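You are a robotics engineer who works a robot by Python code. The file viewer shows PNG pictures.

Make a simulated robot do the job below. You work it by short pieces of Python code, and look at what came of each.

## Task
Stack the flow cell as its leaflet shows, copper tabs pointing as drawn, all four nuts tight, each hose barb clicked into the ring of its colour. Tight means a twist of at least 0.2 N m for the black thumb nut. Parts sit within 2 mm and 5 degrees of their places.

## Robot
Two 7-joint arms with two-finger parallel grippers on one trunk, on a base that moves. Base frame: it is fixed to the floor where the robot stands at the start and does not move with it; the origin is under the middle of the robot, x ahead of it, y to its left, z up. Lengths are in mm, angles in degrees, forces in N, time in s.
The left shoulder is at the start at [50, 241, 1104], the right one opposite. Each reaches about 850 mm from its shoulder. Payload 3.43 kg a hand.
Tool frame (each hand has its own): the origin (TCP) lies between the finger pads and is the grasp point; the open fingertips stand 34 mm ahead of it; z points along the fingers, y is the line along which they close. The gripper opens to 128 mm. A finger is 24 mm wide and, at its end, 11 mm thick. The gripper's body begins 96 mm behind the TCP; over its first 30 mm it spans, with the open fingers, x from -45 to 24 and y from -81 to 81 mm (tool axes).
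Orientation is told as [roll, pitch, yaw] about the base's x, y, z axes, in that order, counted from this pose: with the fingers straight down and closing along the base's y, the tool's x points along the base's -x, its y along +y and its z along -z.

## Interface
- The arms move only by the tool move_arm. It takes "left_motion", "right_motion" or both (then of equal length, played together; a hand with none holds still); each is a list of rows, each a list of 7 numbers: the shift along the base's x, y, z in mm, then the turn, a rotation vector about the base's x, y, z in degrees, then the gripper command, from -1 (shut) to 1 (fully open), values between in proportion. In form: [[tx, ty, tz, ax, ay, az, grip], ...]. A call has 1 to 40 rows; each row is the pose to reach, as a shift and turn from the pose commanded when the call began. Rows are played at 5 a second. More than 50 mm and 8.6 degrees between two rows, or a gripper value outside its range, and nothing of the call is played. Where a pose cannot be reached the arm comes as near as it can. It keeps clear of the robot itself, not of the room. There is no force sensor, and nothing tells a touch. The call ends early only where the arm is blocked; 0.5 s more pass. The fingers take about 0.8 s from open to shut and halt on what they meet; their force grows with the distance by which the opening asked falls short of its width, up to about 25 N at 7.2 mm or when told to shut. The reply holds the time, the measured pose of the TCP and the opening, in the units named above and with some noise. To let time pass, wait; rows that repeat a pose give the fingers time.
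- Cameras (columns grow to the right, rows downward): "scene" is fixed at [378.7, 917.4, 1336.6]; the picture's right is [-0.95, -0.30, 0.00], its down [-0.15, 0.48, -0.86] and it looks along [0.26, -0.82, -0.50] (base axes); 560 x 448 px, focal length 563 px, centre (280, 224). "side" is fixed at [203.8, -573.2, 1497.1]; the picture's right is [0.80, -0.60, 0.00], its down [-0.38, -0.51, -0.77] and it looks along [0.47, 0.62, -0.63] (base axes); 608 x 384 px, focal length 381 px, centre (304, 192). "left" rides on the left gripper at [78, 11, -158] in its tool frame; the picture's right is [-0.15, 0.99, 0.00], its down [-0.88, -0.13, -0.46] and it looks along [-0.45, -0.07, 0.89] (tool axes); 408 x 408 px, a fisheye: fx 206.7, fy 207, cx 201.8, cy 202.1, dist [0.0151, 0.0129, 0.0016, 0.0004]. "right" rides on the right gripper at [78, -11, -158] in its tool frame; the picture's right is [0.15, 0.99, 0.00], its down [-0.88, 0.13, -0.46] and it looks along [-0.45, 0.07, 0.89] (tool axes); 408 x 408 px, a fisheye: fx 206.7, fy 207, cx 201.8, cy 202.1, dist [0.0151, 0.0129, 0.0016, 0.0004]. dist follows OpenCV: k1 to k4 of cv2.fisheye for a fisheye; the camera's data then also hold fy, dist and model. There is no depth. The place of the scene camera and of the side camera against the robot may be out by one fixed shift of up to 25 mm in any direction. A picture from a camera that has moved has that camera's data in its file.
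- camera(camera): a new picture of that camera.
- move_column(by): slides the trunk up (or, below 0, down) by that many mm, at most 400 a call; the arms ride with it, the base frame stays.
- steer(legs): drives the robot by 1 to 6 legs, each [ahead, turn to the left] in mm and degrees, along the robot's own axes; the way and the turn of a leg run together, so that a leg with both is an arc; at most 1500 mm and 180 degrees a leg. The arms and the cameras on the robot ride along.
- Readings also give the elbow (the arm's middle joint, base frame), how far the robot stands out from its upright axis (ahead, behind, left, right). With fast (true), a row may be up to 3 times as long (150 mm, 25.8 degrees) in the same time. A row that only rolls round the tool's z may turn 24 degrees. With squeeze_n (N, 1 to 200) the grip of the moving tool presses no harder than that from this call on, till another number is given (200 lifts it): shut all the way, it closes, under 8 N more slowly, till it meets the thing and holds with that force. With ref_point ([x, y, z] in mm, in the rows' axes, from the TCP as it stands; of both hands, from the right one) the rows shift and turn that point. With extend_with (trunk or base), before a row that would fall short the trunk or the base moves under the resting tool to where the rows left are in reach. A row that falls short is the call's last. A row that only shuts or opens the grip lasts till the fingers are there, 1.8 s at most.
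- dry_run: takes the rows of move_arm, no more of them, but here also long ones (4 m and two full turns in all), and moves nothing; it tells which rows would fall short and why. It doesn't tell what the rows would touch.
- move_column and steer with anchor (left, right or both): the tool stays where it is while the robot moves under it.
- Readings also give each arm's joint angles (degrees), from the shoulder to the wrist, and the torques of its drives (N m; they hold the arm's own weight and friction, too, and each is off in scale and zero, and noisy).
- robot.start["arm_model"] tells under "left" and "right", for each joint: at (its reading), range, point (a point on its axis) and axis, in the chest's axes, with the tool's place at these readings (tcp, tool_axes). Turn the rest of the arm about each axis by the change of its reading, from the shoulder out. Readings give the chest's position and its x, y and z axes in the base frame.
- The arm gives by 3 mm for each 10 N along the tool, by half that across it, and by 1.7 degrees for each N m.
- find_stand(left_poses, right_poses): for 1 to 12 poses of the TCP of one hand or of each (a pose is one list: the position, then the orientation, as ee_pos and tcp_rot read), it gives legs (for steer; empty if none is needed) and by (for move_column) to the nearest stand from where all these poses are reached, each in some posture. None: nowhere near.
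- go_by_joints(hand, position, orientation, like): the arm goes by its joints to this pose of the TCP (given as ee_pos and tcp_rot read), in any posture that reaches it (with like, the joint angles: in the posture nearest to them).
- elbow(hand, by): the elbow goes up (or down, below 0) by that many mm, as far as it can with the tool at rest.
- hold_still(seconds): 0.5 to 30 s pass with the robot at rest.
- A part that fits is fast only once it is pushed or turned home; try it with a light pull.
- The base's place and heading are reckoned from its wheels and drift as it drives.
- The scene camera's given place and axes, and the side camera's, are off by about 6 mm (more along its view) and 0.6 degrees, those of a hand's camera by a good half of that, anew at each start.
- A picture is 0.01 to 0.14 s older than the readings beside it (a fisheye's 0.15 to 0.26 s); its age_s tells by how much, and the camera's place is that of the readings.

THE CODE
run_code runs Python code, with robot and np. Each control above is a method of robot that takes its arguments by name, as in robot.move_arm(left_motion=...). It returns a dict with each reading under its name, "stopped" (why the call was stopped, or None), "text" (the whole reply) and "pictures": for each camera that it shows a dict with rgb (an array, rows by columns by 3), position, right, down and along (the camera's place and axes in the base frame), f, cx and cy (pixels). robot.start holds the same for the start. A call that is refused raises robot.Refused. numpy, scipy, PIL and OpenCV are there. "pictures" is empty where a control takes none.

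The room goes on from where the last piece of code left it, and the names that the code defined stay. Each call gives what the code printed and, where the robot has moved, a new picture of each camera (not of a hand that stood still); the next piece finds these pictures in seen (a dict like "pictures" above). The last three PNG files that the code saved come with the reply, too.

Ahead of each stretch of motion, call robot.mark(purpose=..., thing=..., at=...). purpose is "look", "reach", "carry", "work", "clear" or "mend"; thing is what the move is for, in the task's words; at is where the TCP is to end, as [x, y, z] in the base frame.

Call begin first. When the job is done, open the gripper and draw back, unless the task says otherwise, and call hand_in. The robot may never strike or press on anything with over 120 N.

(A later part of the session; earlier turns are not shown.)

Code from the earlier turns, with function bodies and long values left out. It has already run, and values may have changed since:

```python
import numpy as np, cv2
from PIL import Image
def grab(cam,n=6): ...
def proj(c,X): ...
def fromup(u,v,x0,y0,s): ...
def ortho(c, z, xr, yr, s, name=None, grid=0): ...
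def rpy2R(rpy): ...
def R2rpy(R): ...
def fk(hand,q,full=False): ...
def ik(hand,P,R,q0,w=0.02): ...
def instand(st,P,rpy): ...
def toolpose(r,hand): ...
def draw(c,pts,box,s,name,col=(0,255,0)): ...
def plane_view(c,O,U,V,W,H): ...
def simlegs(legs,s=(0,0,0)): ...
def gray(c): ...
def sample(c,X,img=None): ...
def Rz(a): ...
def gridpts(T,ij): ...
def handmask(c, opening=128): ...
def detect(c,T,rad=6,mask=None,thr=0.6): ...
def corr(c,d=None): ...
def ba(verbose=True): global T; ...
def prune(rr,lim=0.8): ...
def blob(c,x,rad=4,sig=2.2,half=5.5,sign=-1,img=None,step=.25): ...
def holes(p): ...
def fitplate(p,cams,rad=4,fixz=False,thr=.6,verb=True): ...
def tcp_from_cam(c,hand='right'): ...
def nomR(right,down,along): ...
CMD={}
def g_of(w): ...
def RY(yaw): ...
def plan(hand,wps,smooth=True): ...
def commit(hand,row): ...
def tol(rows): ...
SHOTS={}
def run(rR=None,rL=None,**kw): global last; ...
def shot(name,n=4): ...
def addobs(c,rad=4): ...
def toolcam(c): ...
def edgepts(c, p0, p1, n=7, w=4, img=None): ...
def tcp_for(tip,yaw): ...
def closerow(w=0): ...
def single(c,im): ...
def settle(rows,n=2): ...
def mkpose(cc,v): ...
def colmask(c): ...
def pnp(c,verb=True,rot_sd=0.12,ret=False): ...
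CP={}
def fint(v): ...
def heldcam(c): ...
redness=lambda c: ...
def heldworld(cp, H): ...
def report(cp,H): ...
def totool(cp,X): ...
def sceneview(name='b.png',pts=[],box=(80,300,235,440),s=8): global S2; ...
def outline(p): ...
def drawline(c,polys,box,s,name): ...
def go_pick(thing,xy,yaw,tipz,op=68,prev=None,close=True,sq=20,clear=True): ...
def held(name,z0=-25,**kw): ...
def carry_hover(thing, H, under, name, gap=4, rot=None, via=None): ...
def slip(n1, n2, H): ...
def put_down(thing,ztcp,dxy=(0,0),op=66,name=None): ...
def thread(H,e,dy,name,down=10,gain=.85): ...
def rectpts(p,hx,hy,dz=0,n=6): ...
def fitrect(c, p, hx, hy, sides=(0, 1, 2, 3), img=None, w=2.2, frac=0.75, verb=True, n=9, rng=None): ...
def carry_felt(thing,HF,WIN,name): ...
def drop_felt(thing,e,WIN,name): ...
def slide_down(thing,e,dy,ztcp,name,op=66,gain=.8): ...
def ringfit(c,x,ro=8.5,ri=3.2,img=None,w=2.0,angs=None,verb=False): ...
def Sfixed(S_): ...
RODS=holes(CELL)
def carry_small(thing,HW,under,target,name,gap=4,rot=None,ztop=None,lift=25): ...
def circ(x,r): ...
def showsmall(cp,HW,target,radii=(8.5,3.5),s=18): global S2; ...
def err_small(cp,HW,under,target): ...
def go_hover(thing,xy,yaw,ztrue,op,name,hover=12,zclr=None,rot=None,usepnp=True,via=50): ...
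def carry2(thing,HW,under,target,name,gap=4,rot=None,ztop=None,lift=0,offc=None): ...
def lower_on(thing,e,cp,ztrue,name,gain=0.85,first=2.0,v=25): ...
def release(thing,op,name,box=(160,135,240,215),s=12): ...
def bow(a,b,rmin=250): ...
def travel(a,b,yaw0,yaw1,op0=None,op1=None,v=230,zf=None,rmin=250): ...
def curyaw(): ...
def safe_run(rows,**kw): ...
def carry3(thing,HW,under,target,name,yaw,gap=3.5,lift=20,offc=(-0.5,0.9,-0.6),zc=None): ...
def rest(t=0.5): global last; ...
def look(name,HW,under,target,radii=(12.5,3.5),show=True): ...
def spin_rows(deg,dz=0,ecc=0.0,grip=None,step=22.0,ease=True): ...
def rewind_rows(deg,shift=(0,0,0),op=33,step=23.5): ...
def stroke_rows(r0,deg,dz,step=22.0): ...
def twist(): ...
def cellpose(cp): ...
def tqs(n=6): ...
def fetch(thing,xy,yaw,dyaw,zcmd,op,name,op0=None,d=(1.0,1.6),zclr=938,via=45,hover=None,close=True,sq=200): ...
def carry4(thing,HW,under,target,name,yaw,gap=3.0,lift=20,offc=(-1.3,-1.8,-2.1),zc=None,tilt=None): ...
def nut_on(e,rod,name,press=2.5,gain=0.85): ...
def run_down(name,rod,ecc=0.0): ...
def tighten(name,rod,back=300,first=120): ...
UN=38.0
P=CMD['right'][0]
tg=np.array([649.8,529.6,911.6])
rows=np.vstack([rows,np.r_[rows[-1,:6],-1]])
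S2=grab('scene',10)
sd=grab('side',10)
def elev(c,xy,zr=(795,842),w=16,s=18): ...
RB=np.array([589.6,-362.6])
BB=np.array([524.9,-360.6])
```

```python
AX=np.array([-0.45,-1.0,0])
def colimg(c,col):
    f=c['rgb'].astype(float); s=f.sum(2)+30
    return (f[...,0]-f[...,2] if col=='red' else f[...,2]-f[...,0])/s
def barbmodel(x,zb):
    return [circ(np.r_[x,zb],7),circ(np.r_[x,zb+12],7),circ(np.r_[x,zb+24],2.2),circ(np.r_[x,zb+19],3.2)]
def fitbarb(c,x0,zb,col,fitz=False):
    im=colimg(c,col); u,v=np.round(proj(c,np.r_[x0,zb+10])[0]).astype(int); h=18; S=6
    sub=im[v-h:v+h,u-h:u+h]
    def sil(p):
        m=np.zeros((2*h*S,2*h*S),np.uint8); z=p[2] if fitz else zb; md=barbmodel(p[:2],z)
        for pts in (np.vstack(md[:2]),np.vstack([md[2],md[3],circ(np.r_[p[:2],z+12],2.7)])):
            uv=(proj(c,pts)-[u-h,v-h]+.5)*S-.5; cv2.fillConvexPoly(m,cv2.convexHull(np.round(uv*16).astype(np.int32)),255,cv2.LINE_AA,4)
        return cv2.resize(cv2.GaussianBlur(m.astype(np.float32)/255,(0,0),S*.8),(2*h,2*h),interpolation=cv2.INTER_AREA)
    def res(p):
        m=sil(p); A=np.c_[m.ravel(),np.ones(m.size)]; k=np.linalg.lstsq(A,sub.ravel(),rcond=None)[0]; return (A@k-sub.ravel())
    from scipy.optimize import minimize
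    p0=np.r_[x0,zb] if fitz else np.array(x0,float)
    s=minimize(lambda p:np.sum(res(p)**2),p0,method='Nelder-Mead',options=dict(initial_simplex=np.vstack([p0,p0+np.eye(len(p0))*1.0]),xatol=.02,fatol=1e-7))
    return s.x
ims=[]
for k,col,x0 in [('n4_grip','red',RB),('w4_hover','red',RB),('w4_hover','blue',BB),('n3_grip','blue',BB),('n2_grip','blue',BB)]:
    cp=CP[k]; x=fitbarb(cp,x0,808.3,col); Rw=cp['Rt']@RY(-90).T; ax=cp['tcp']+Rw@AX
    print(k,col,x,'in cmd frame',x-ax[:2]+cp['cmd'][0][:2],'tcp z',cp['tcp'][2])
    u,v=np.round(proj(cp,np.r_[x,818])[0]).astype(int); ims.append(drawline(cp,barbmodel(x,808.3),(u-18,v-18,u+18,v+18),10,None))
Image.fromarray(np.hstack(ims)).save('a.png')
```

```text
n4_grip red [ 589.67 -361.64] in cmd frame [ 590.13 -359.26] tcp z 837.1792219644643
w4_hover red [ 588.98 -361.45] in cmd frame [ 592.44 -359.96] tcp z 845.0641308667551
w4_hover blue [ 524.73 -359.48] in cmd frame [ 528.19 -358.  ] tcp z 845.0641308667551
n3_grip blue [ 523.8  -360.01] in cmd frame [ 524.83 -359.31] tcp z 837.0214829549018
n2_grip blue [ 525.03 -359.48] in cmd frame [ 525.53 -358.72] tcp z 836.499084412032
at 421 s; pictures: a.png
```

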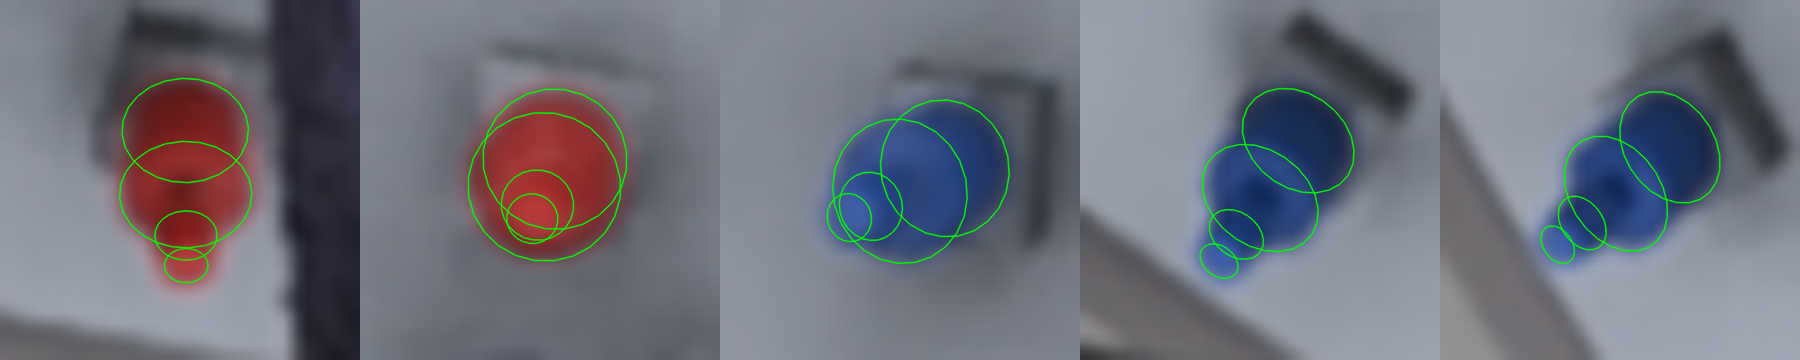

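```python
cp=fetch('red hose barb',(590.3,-359.2),-90,-90-curyaw(),846.9,30,'rb_grip',op0=34,d=(0,0),via=45)
hc=heldcam(SHOTS['rb_grip']); x=fitbarb(hc,[-0.45,-1],-36.3,'red'); x3=fitbarb(hc,[-0.45,-1],-36.3,'red',fitz=True); print(x,x3)
drawline(hc,barbmodel(x,-36.3),(175,160,225,215),16,'a.png'); sceneview('b.png',box=(80,305,235,445))
sd=grab('side',6); sd['hand']='side'; Image.fromarray(np.hstack([elev(corr(S2),RB,w=25,s=14),elev(corr(sd),RB,w=25,s=14)])).save('c.png')
```

```text
t 421.6 stop None pos [649.0, 529.4, 910.4] [0.1, 0.2, -95.6] open 34.2 q [92.7, -10.7, -84.7, 68.3, -89.4, 95.3, 11.0] tq [11.18, 0.18, 8.28, 0.06, -0.02, 0.17, 0.02]
["right joints allow a turn about the tool's z of: [160.0, -180.0]"]
t 428.4 stop None pos [590.1, -360.4, 844.9] [-0.1, 0.0, -90.1] open 12.7 q [89.3, 122.6, -93.8, 84.9, -89.2, 85.9, -111.7] tq [-1.67, 0.6, 8.89, 0.29, -0.03, 0.18, -0.04]
["right joints allow a turn about the tool's z of: [280.0, -60.0]"]
rb_grip tcp [ 588.98 -360.73  845.19] [ -0.21   0.05 -89.89] minus cmd [-1.32 -1.53 -1.71] [0.05 0.21 0.11]
pnp n 1 delta [ 0.14  0.18  0.2  -0.    0.   -0.  ] med 0.0 tcp [ 589.12 -360.55  845.38] [ -0.21   0.05 -89.89] minus cmd [-1.18 -1.35 -1.52]
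[-0.08 -1.76] [  0.54  -7.32 -49.65]
at 428 s; pictures: scene, right, side, a.png, b.png, c.png
```

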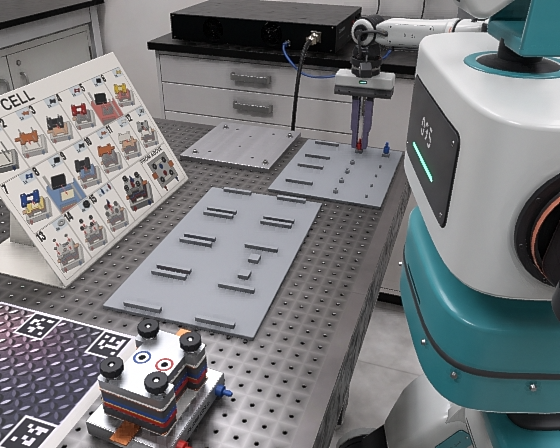

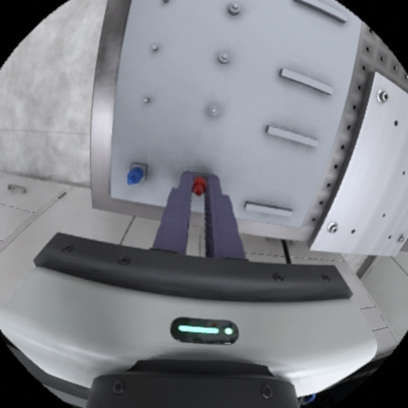

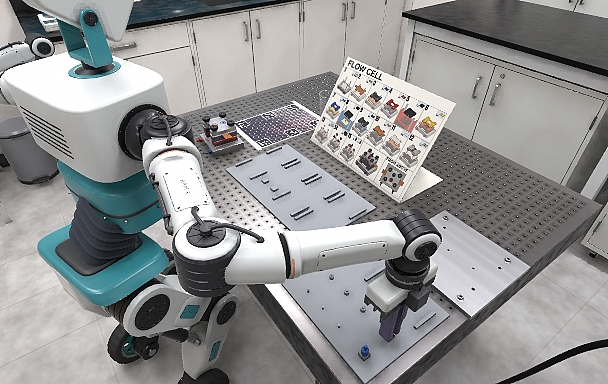

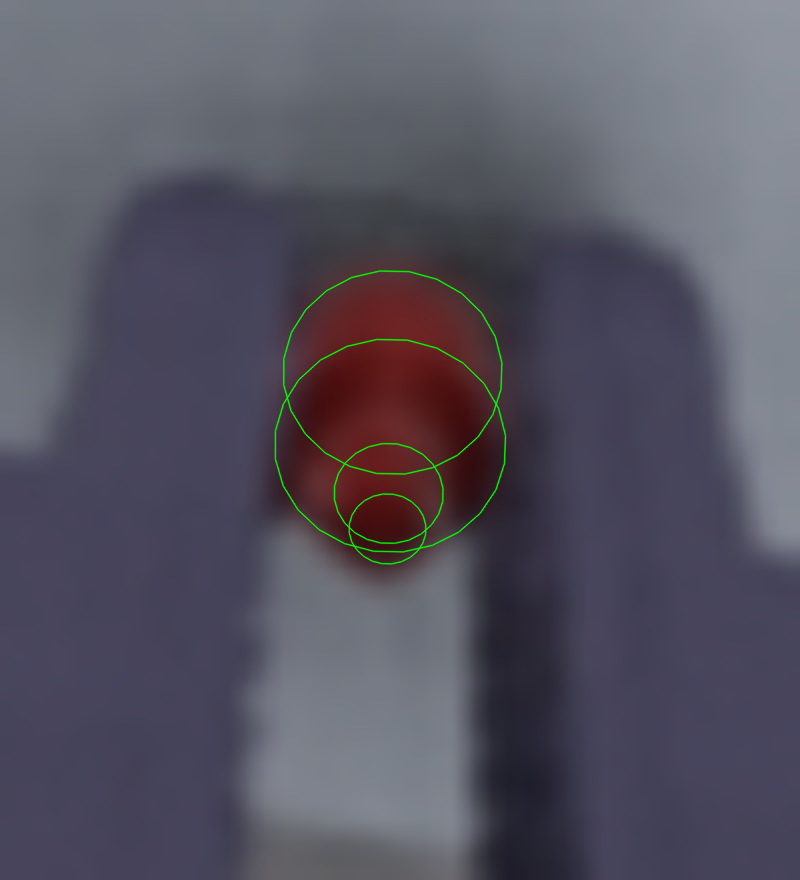

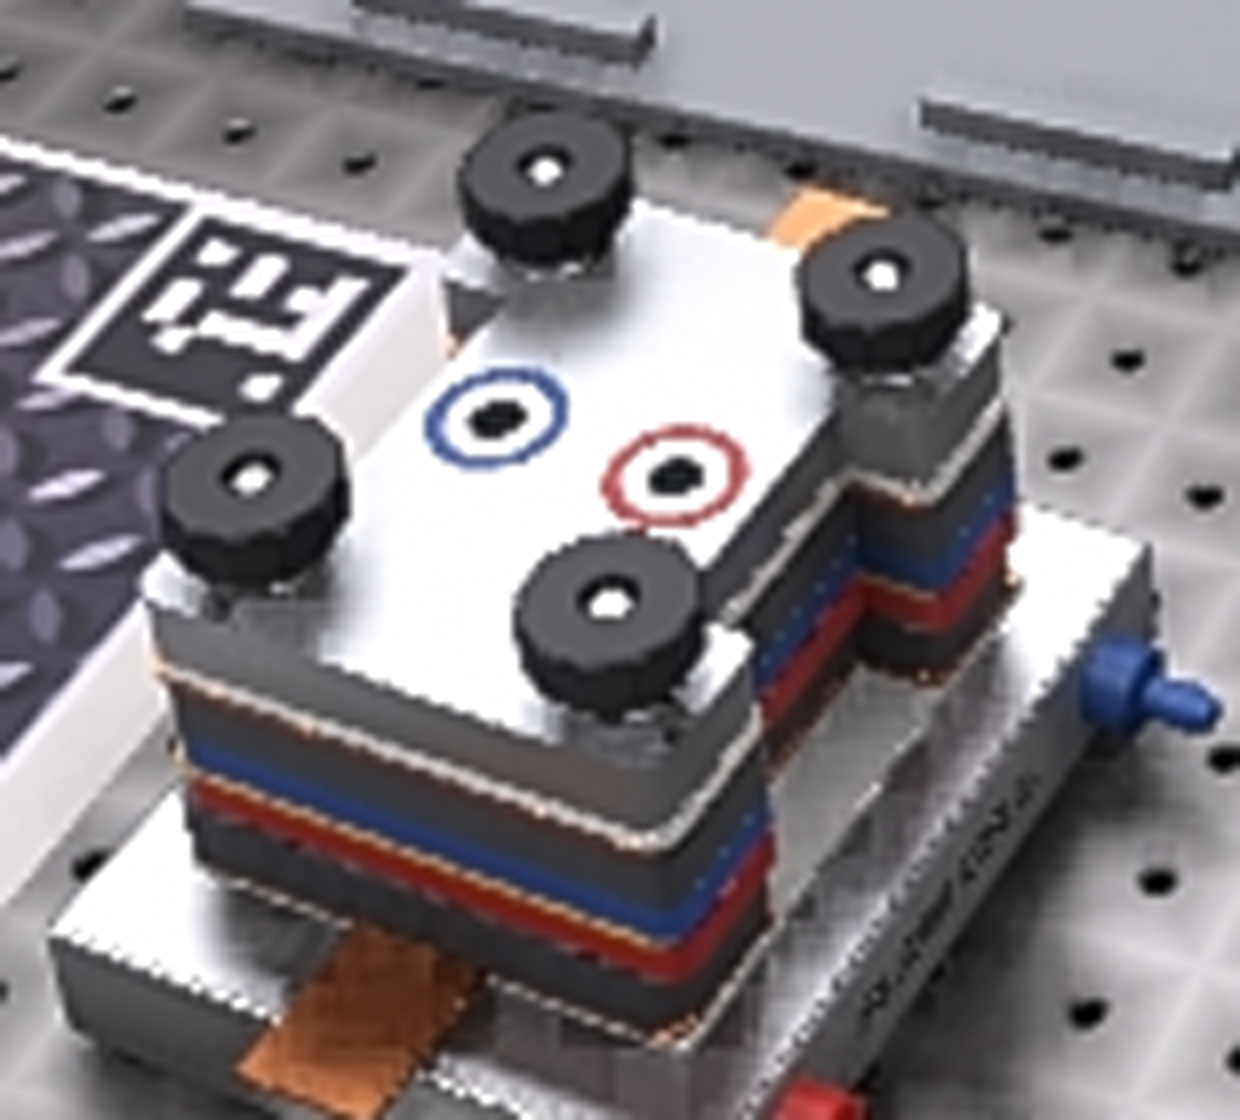

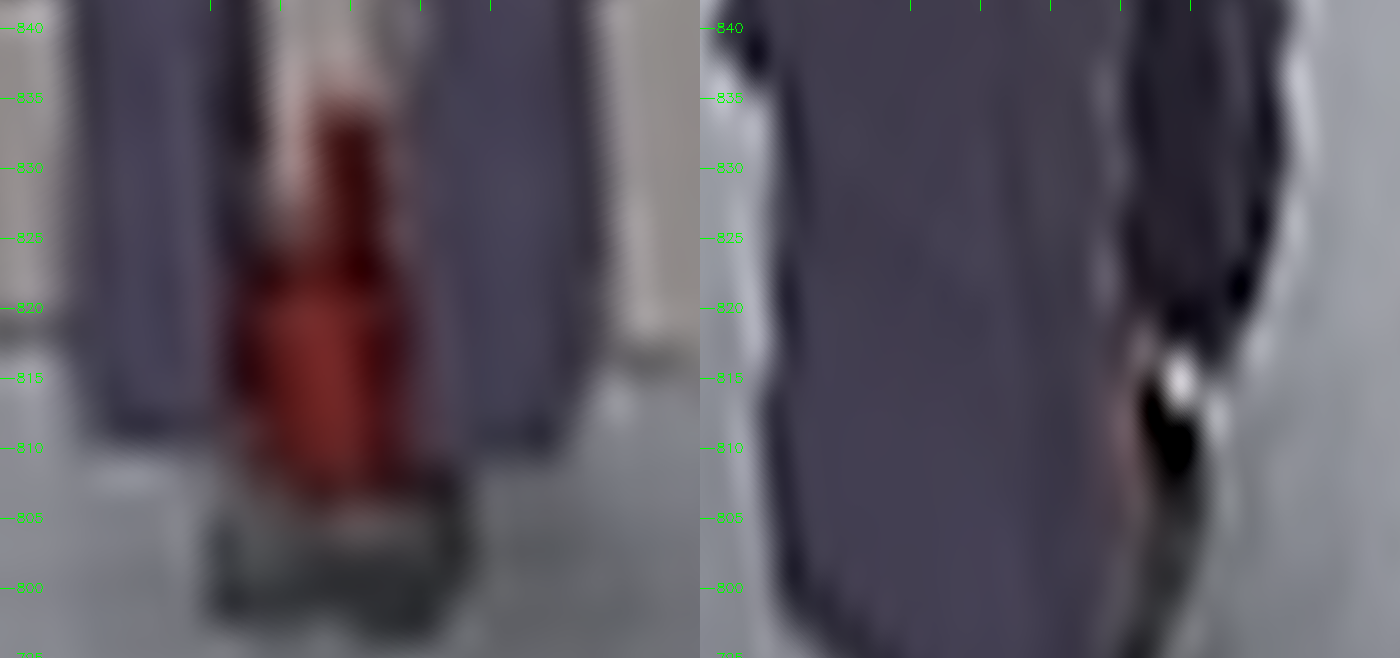

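```python
PR=np.array([659.8,492.05,869.6]); PB=np.array([689.85,489.25,869.6])
HB=np.array([-0.4,-1.7,-24.5]); UB=45.9
e,cp=carry4('red hose barb',HB,UB,PR,'rb_over',-30.3,gap=5,lift=18,offc=(-1.15,-0.45,-1.6),zc=946)
def showbarb(cp,x,zb,port,stem=9):
    hc=heldcam(cp if 'rgb' in cp else cp)
    Rw=cp['Rt']@RY(-90).T; md=[m@Rw.T+cp['tcp'] for m in barbmodel(x,zb)+[circ(np.r_[x,zb-stem],3.5)]]; pm=[circ(port,4),circ(port,9.5)]
    box=(170,150,230,210); Image.fromarray(np.hstack([draw(cp,[],box,13,None),drawline(cp,md+pm,box,13,None)])).save('a.png')
    global S2
    S2=grab('scene',4); S2['hand']='scene'; q=Sfixed(S2); u,v=np.round(proj(q,port)[0]).astype(int); box=(u-26,v-36,u+26,v+16)
    Image.fromarray(np.hstack([draw(q,[],box,15,None),drawline(q,md+pm,box,15,None)])).save('b.png')
x=fitbarb(heldcam(SHOTS['rb_over']),[-0.4,-1.7],-36.6,'red'); print(x,cellpose(cp))
showbarb(cp,HB[:2],-36.6,PR)
```

```text
t 434.3 stop None pos [659.0, 493.4, 921.4] [-0.3, 0.0, -30.1] open 12.7 q [93.2, -3.8, -83.7, 76.3, -88.1, 96.9, -53.4] tq [11.33, -0.17, 8.61, -0.09, 0.01, 0.15, -0.12]
["right joints allow a turn about the tool's z of: [220.0, -110.0]"]
t 434.8 pos [658.9, 493.4, 921.4] [-0.4, 0.0, -30.1] open 12.7 tq [11.5, 0.17, 8.64, 0.3, 0.0, 0.19, -0.02]
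rb_over tcp [658.88 492.81 921.24] [ -0.29  -0.07 -30.08] minus cmd [-0.81 -0.9  -0.86] [-0.28  0.09  0.22]
pnp n 187 delta [-1.78  1.09 -0.77 -0.2  -0.15  0.02] med 0.117 tcp [657.53 493.36 920.76] [ -0.39  -0.3  -30.06] minus cmd [-2.15 -0.35 -1.34]
underside minus target [-0.94 -0.28  5.28]
[-0.07 -1.61] [(array([659.75, 492.36]), 0.5), (array([690.55, 489.76]), 0.4)]
at 435 s; pictures: scene, right, side, a.png, b.png
```

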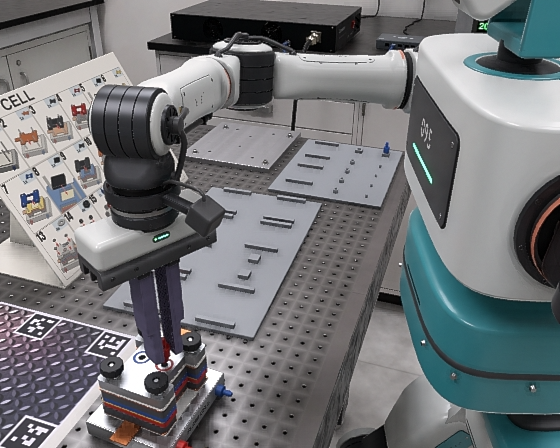

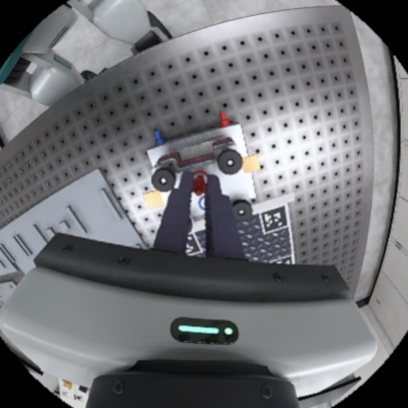

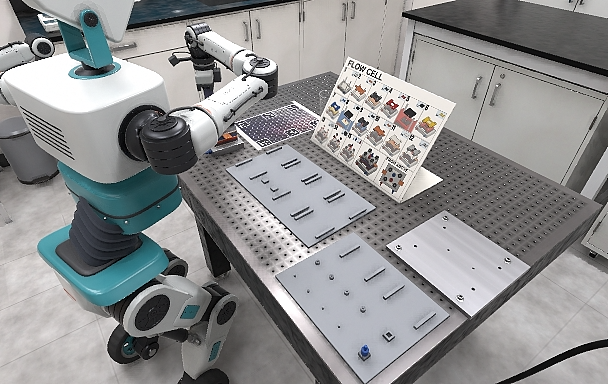

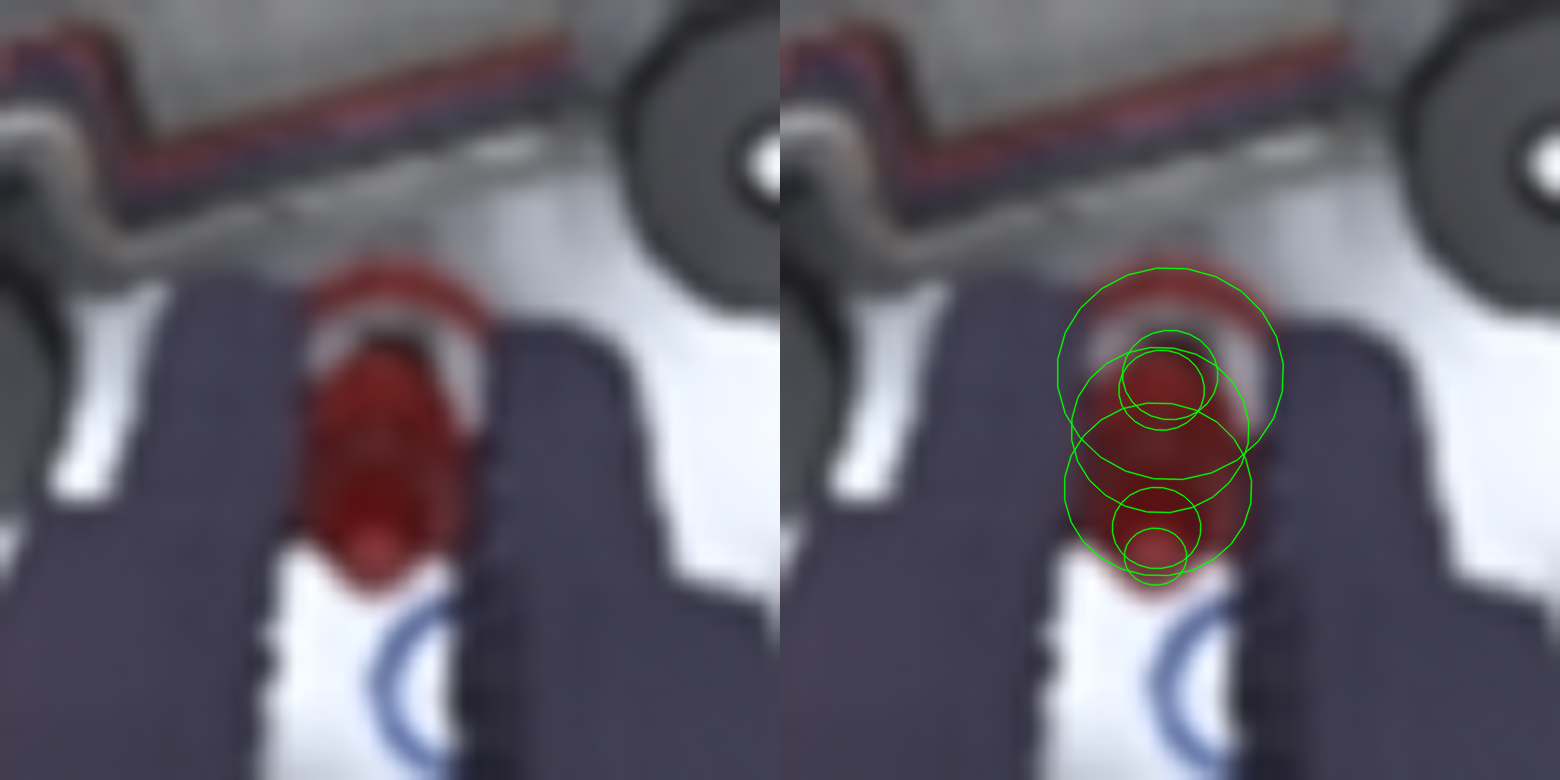

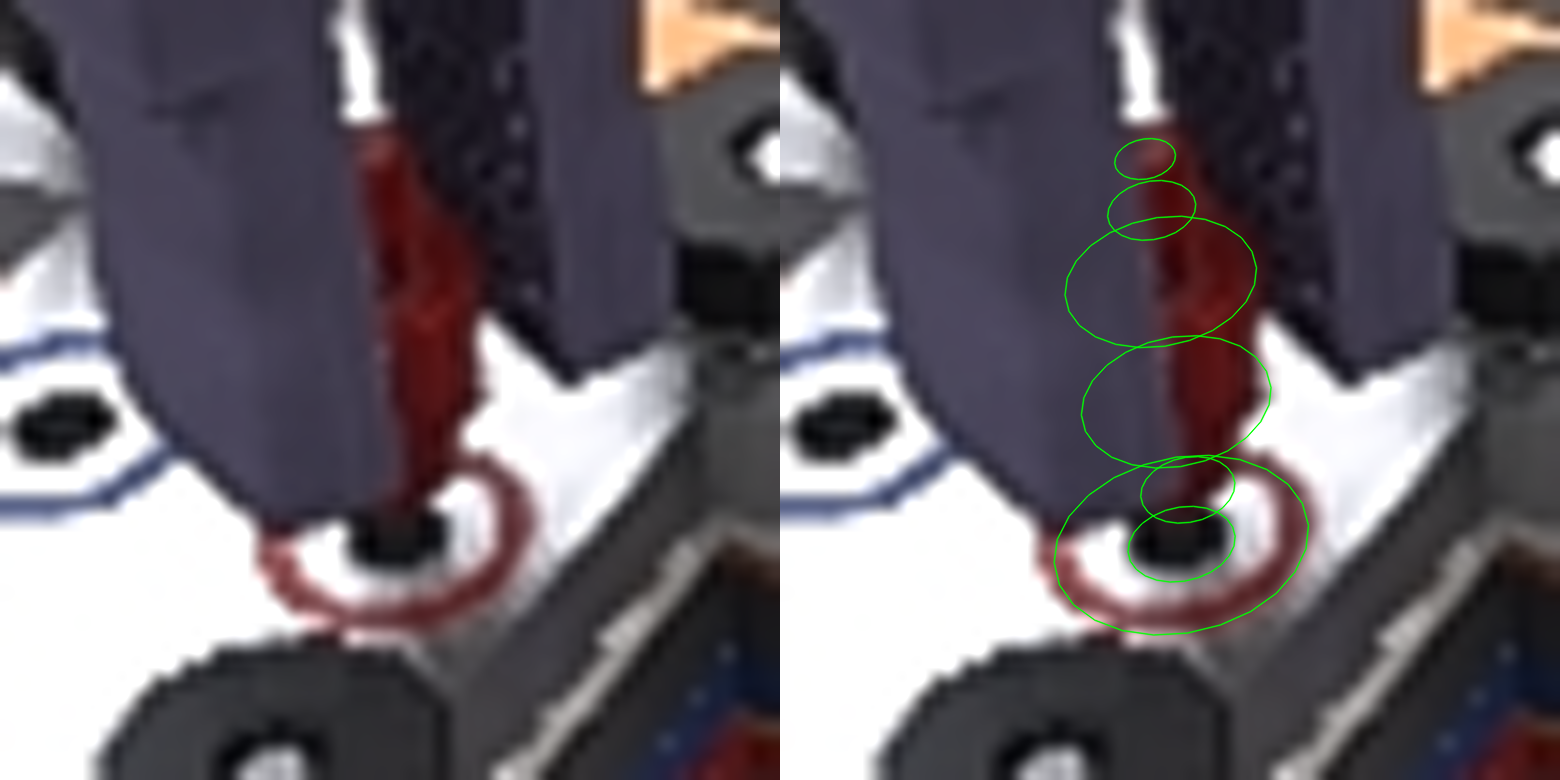

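```python
P=CMD['right'][0]; q=P+[0.75,0.25,0]; tg=q-[0,0,5.3+4]
robot.mark(purpose='carry',thing='red hose barb',at=tg.tolist())
r=run(plan('right',[(q-[0,0,2],None,None,12),(tg,None,None,12)])); rest()
c=shot('rb_in'); cp=pnp(c); CP['rb_in']=cp; e=err_small(cp,HB,UB,PR)
print(fitbarb(heldcam(c),[-0.4,-1.7],-36.6,'red')); showbarb(cp,HB[:2],-36.6,PR)
```

```text
t 436.2 stop None pos [660.7, 493.1, 911.4] [-0.4, 0.0, -30.1] open 12.7 q [92.4, -3.7, -84.4, 76.1, -88.8, 96.1, -53.7] tq [11.22, 1.14, 8.58, 0.57, -0.04, 0.09, -0.02]
["right joints allow a turn about the tool's z of: [230.0, -110.0]"]
t 436.7 pos [660.7, 493.1, 911.4] [-0.4, 0.0, -30.1] open 12.7 tq [11.43, 0.69, 8.64, 0.2, 0.0, 0.17, -0.05]
rb_in tcp [658.78 492.78 911.51] [ -0.28   0.03 -30.21] minus cmd [-1.65 -1.17 -1.29] [-0.23  0.17  0.09]
pnp n 185 delta [-0.63  1.6  -0.63 -0.28 -0.25  0.15] med 0.113 tcp [658.92 493.79 911.33] [ -0.4   -0.32 -30.06] minus cmd [-1.51 -0.17 -1.47]
underside minus target [ 0.46  0.13 -4.15]
[-0.01 -1.18]
at 437 s; pictures: scene, right, side, a.png, b.png
```

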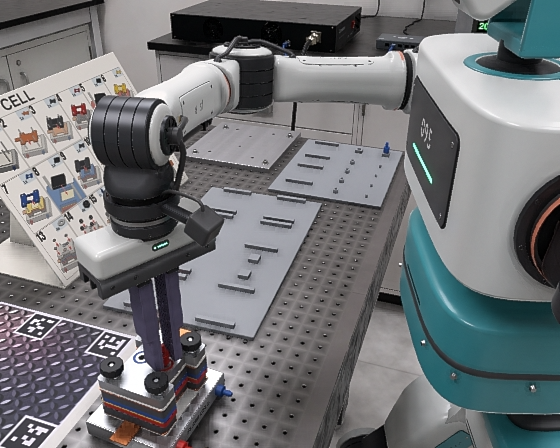

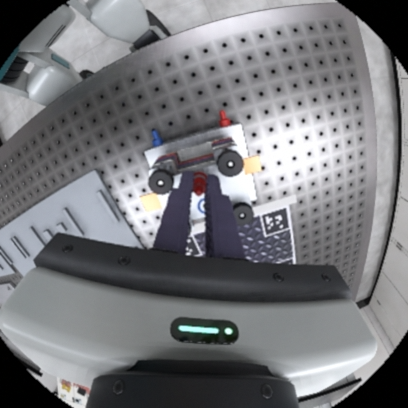

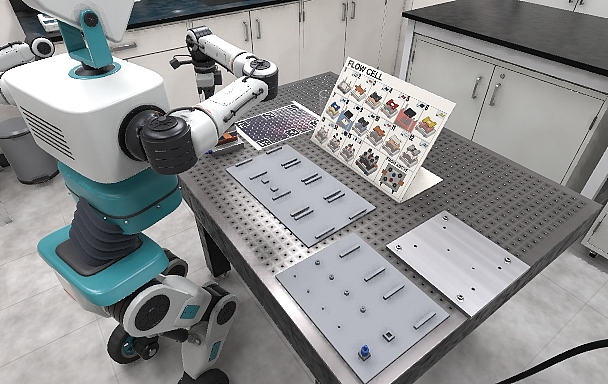

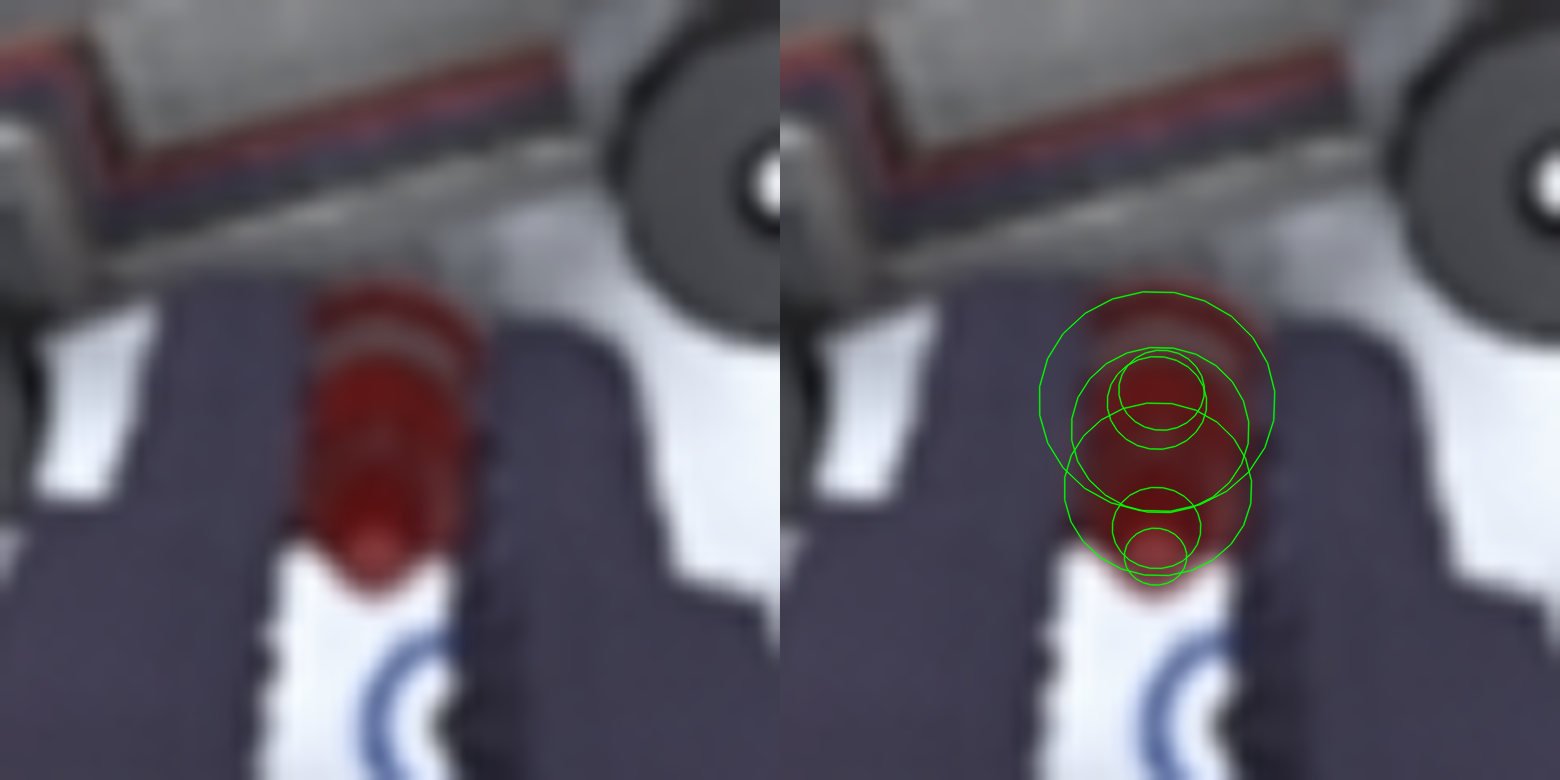

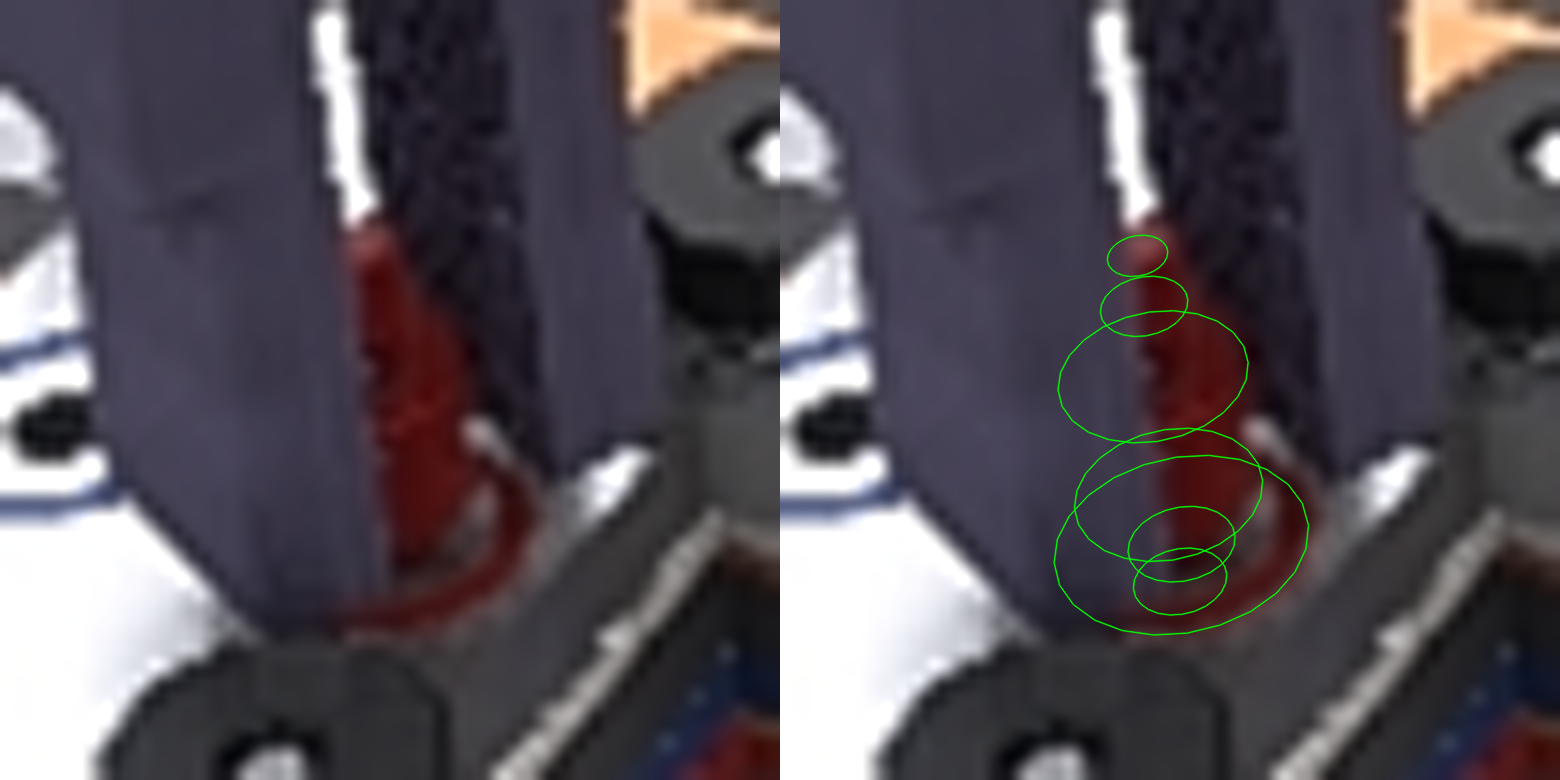

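```python
def press(thing,dz,name,port,HBx,dxy=(0,0),v=10,col='red',zb=-36.6):
    P=CMD['right'][0]; tg=P+[dxy[0],dxy[1],dz]
    robot.mark(purpose='work',thing=thing,at=tg.tolist())
    r=run(plan('right',[(tg,None,None,v)])); rest()
    c=shot(name); cp=pnp(c); CP[name]=cp
    print('body bottom over plate',round(cp['tcp'][2]+zb-port[2],2),'spring mm',round(cp['tcp'][2]-CMD['right'][0][2]+1.45,2))
    showbarb(cp,HBx[:2],zb,port); return cp
cp=press('red hose barb',-7.5,'rb_p1',PR,HB,dxy=(-0.2,0))
```

```text
t 438.0 stop None pos [659.1, 492.5, 907.4] [-0.3, 0.0, -30.1] open 12.7 q [92.0, -3.6, -84.7, 76.4, -89.2, 95.6, -53.5] tq [9.08, -0.3, 6.15, -0.17, -0.03, -0.1, -0.08]
["right joints allow a turn about the tool's z of: [220.0, -110.0]"]
t 438.5 pos [659.1, 492.5, 907.4] [-0.3, 0.1, -30.1] open 12.7 tq [9.57, -0.38, 6.25, 0.26, -0.02, -0.05, -0.05]
rb_p1 tcp [660.46 493.79 907.8 ] [ -0.21   0.04 -30.2 ] minus cmd [ 0.23 -0.16  2.5 ] [-0.16  0.14  0.1 ]
pnp n 182 delta [-2.71  0.36 -1.28 -0.25 -0.26  0.12] med 0.116 tcp [658.54 493.61 906.98] [ -0.29  -0.31 -30.08] minus cmd [-1.7  -0.34  1.68]
body bottom over plate 0.78 spring mm 3.13
at 439 s; pictures: scene, right, side, a.png, b.png
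```

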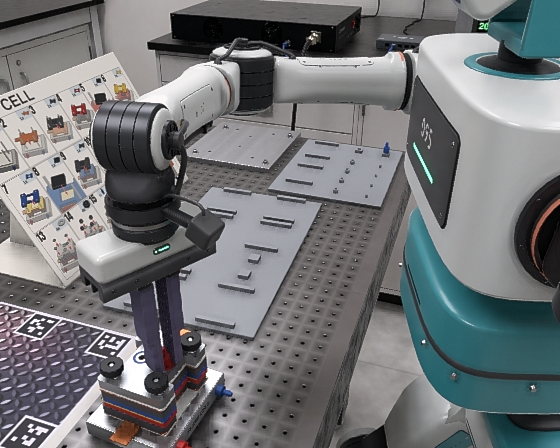

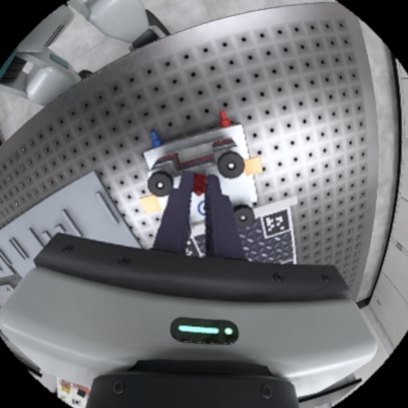

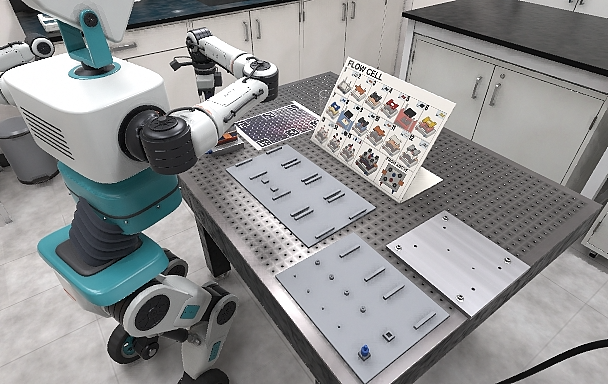

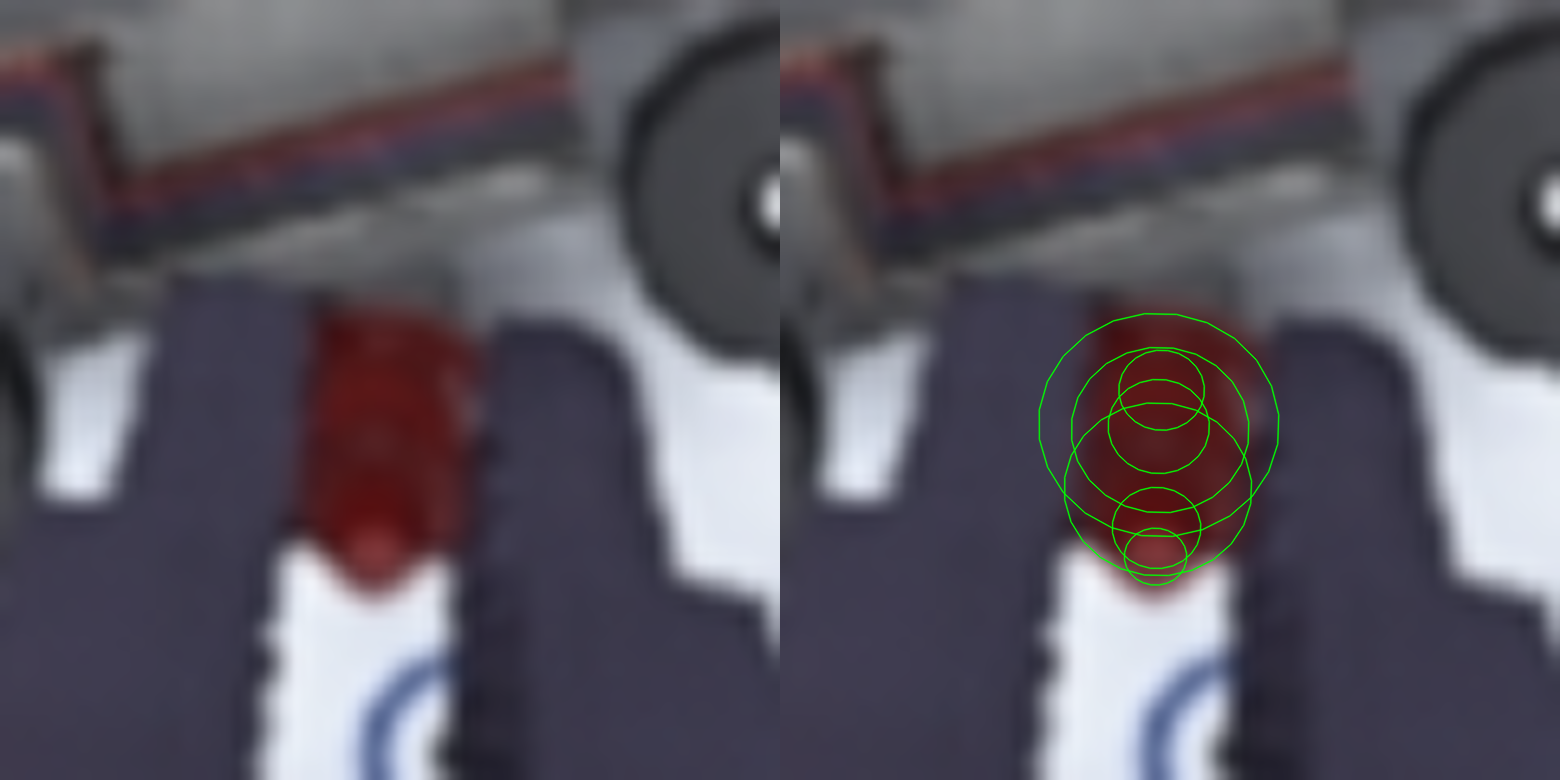

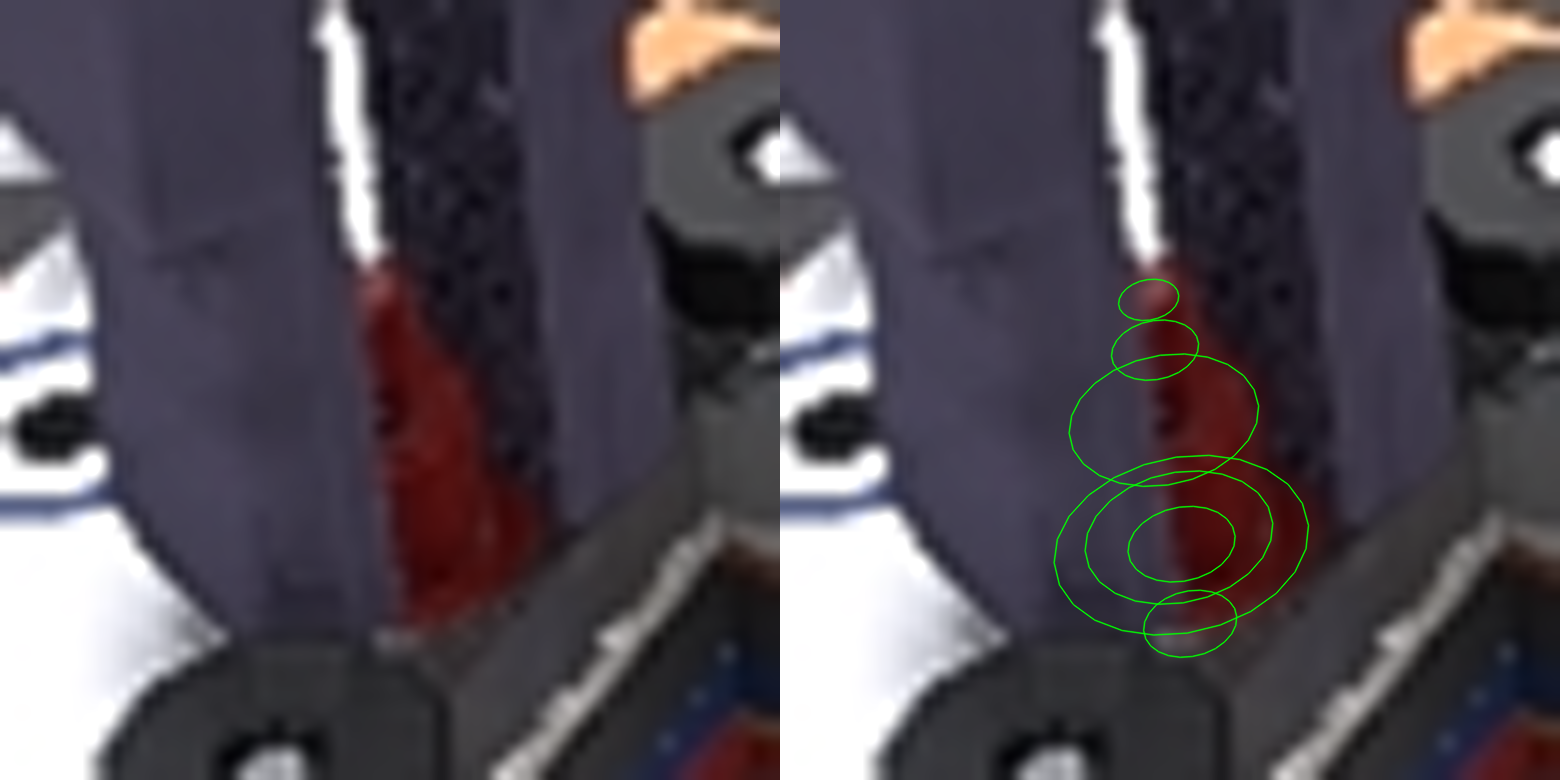

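```python
cp=press('red hose barb',-3.5,'rb_p2',PR,HB)
```

```text
t 439.4 stop None pos [659.0, 492.5, 907.4] [-0.2, -0.1, -30.2] open 12.7 q [92.0, -3.7, -84.8, 76.5, -89.3, 95.6, -53.4] tq [7.44, -0.72, 4.14, 0.93, 0.3, -0.06, 0.01]
["right joints allow a turn about the tool's z of: [220.0, -110.0]"]
t 439.9 pos [659.0, 492.4, 907.4] [0.0, -0.1, -30.1] open 12.7 tq [7.36, -1.35, 4.12, 0.93, 0.26, -0.09, -0.01]
rb_p2 tcp [659.47 493.33 907.74] [  0.05  -0.02 -30.2 ] minus cmd [-0.76 -0.62  5.94] [ 0.03 -0.04  0.1 ]
pnp n 186 delta [-2.19  1.21 -1.25 -0.38 -0.32  0.1 ] med 0.127 tcp [658.23 493.61 907.09] [ -0.11  -0.49 -30.1 ] minus cmd [-2.   -0.34  5.29]
body bottom over plate 0.89 spring mm 6.74
at 440 s; pictures: scene, side, a.png, b.png
```

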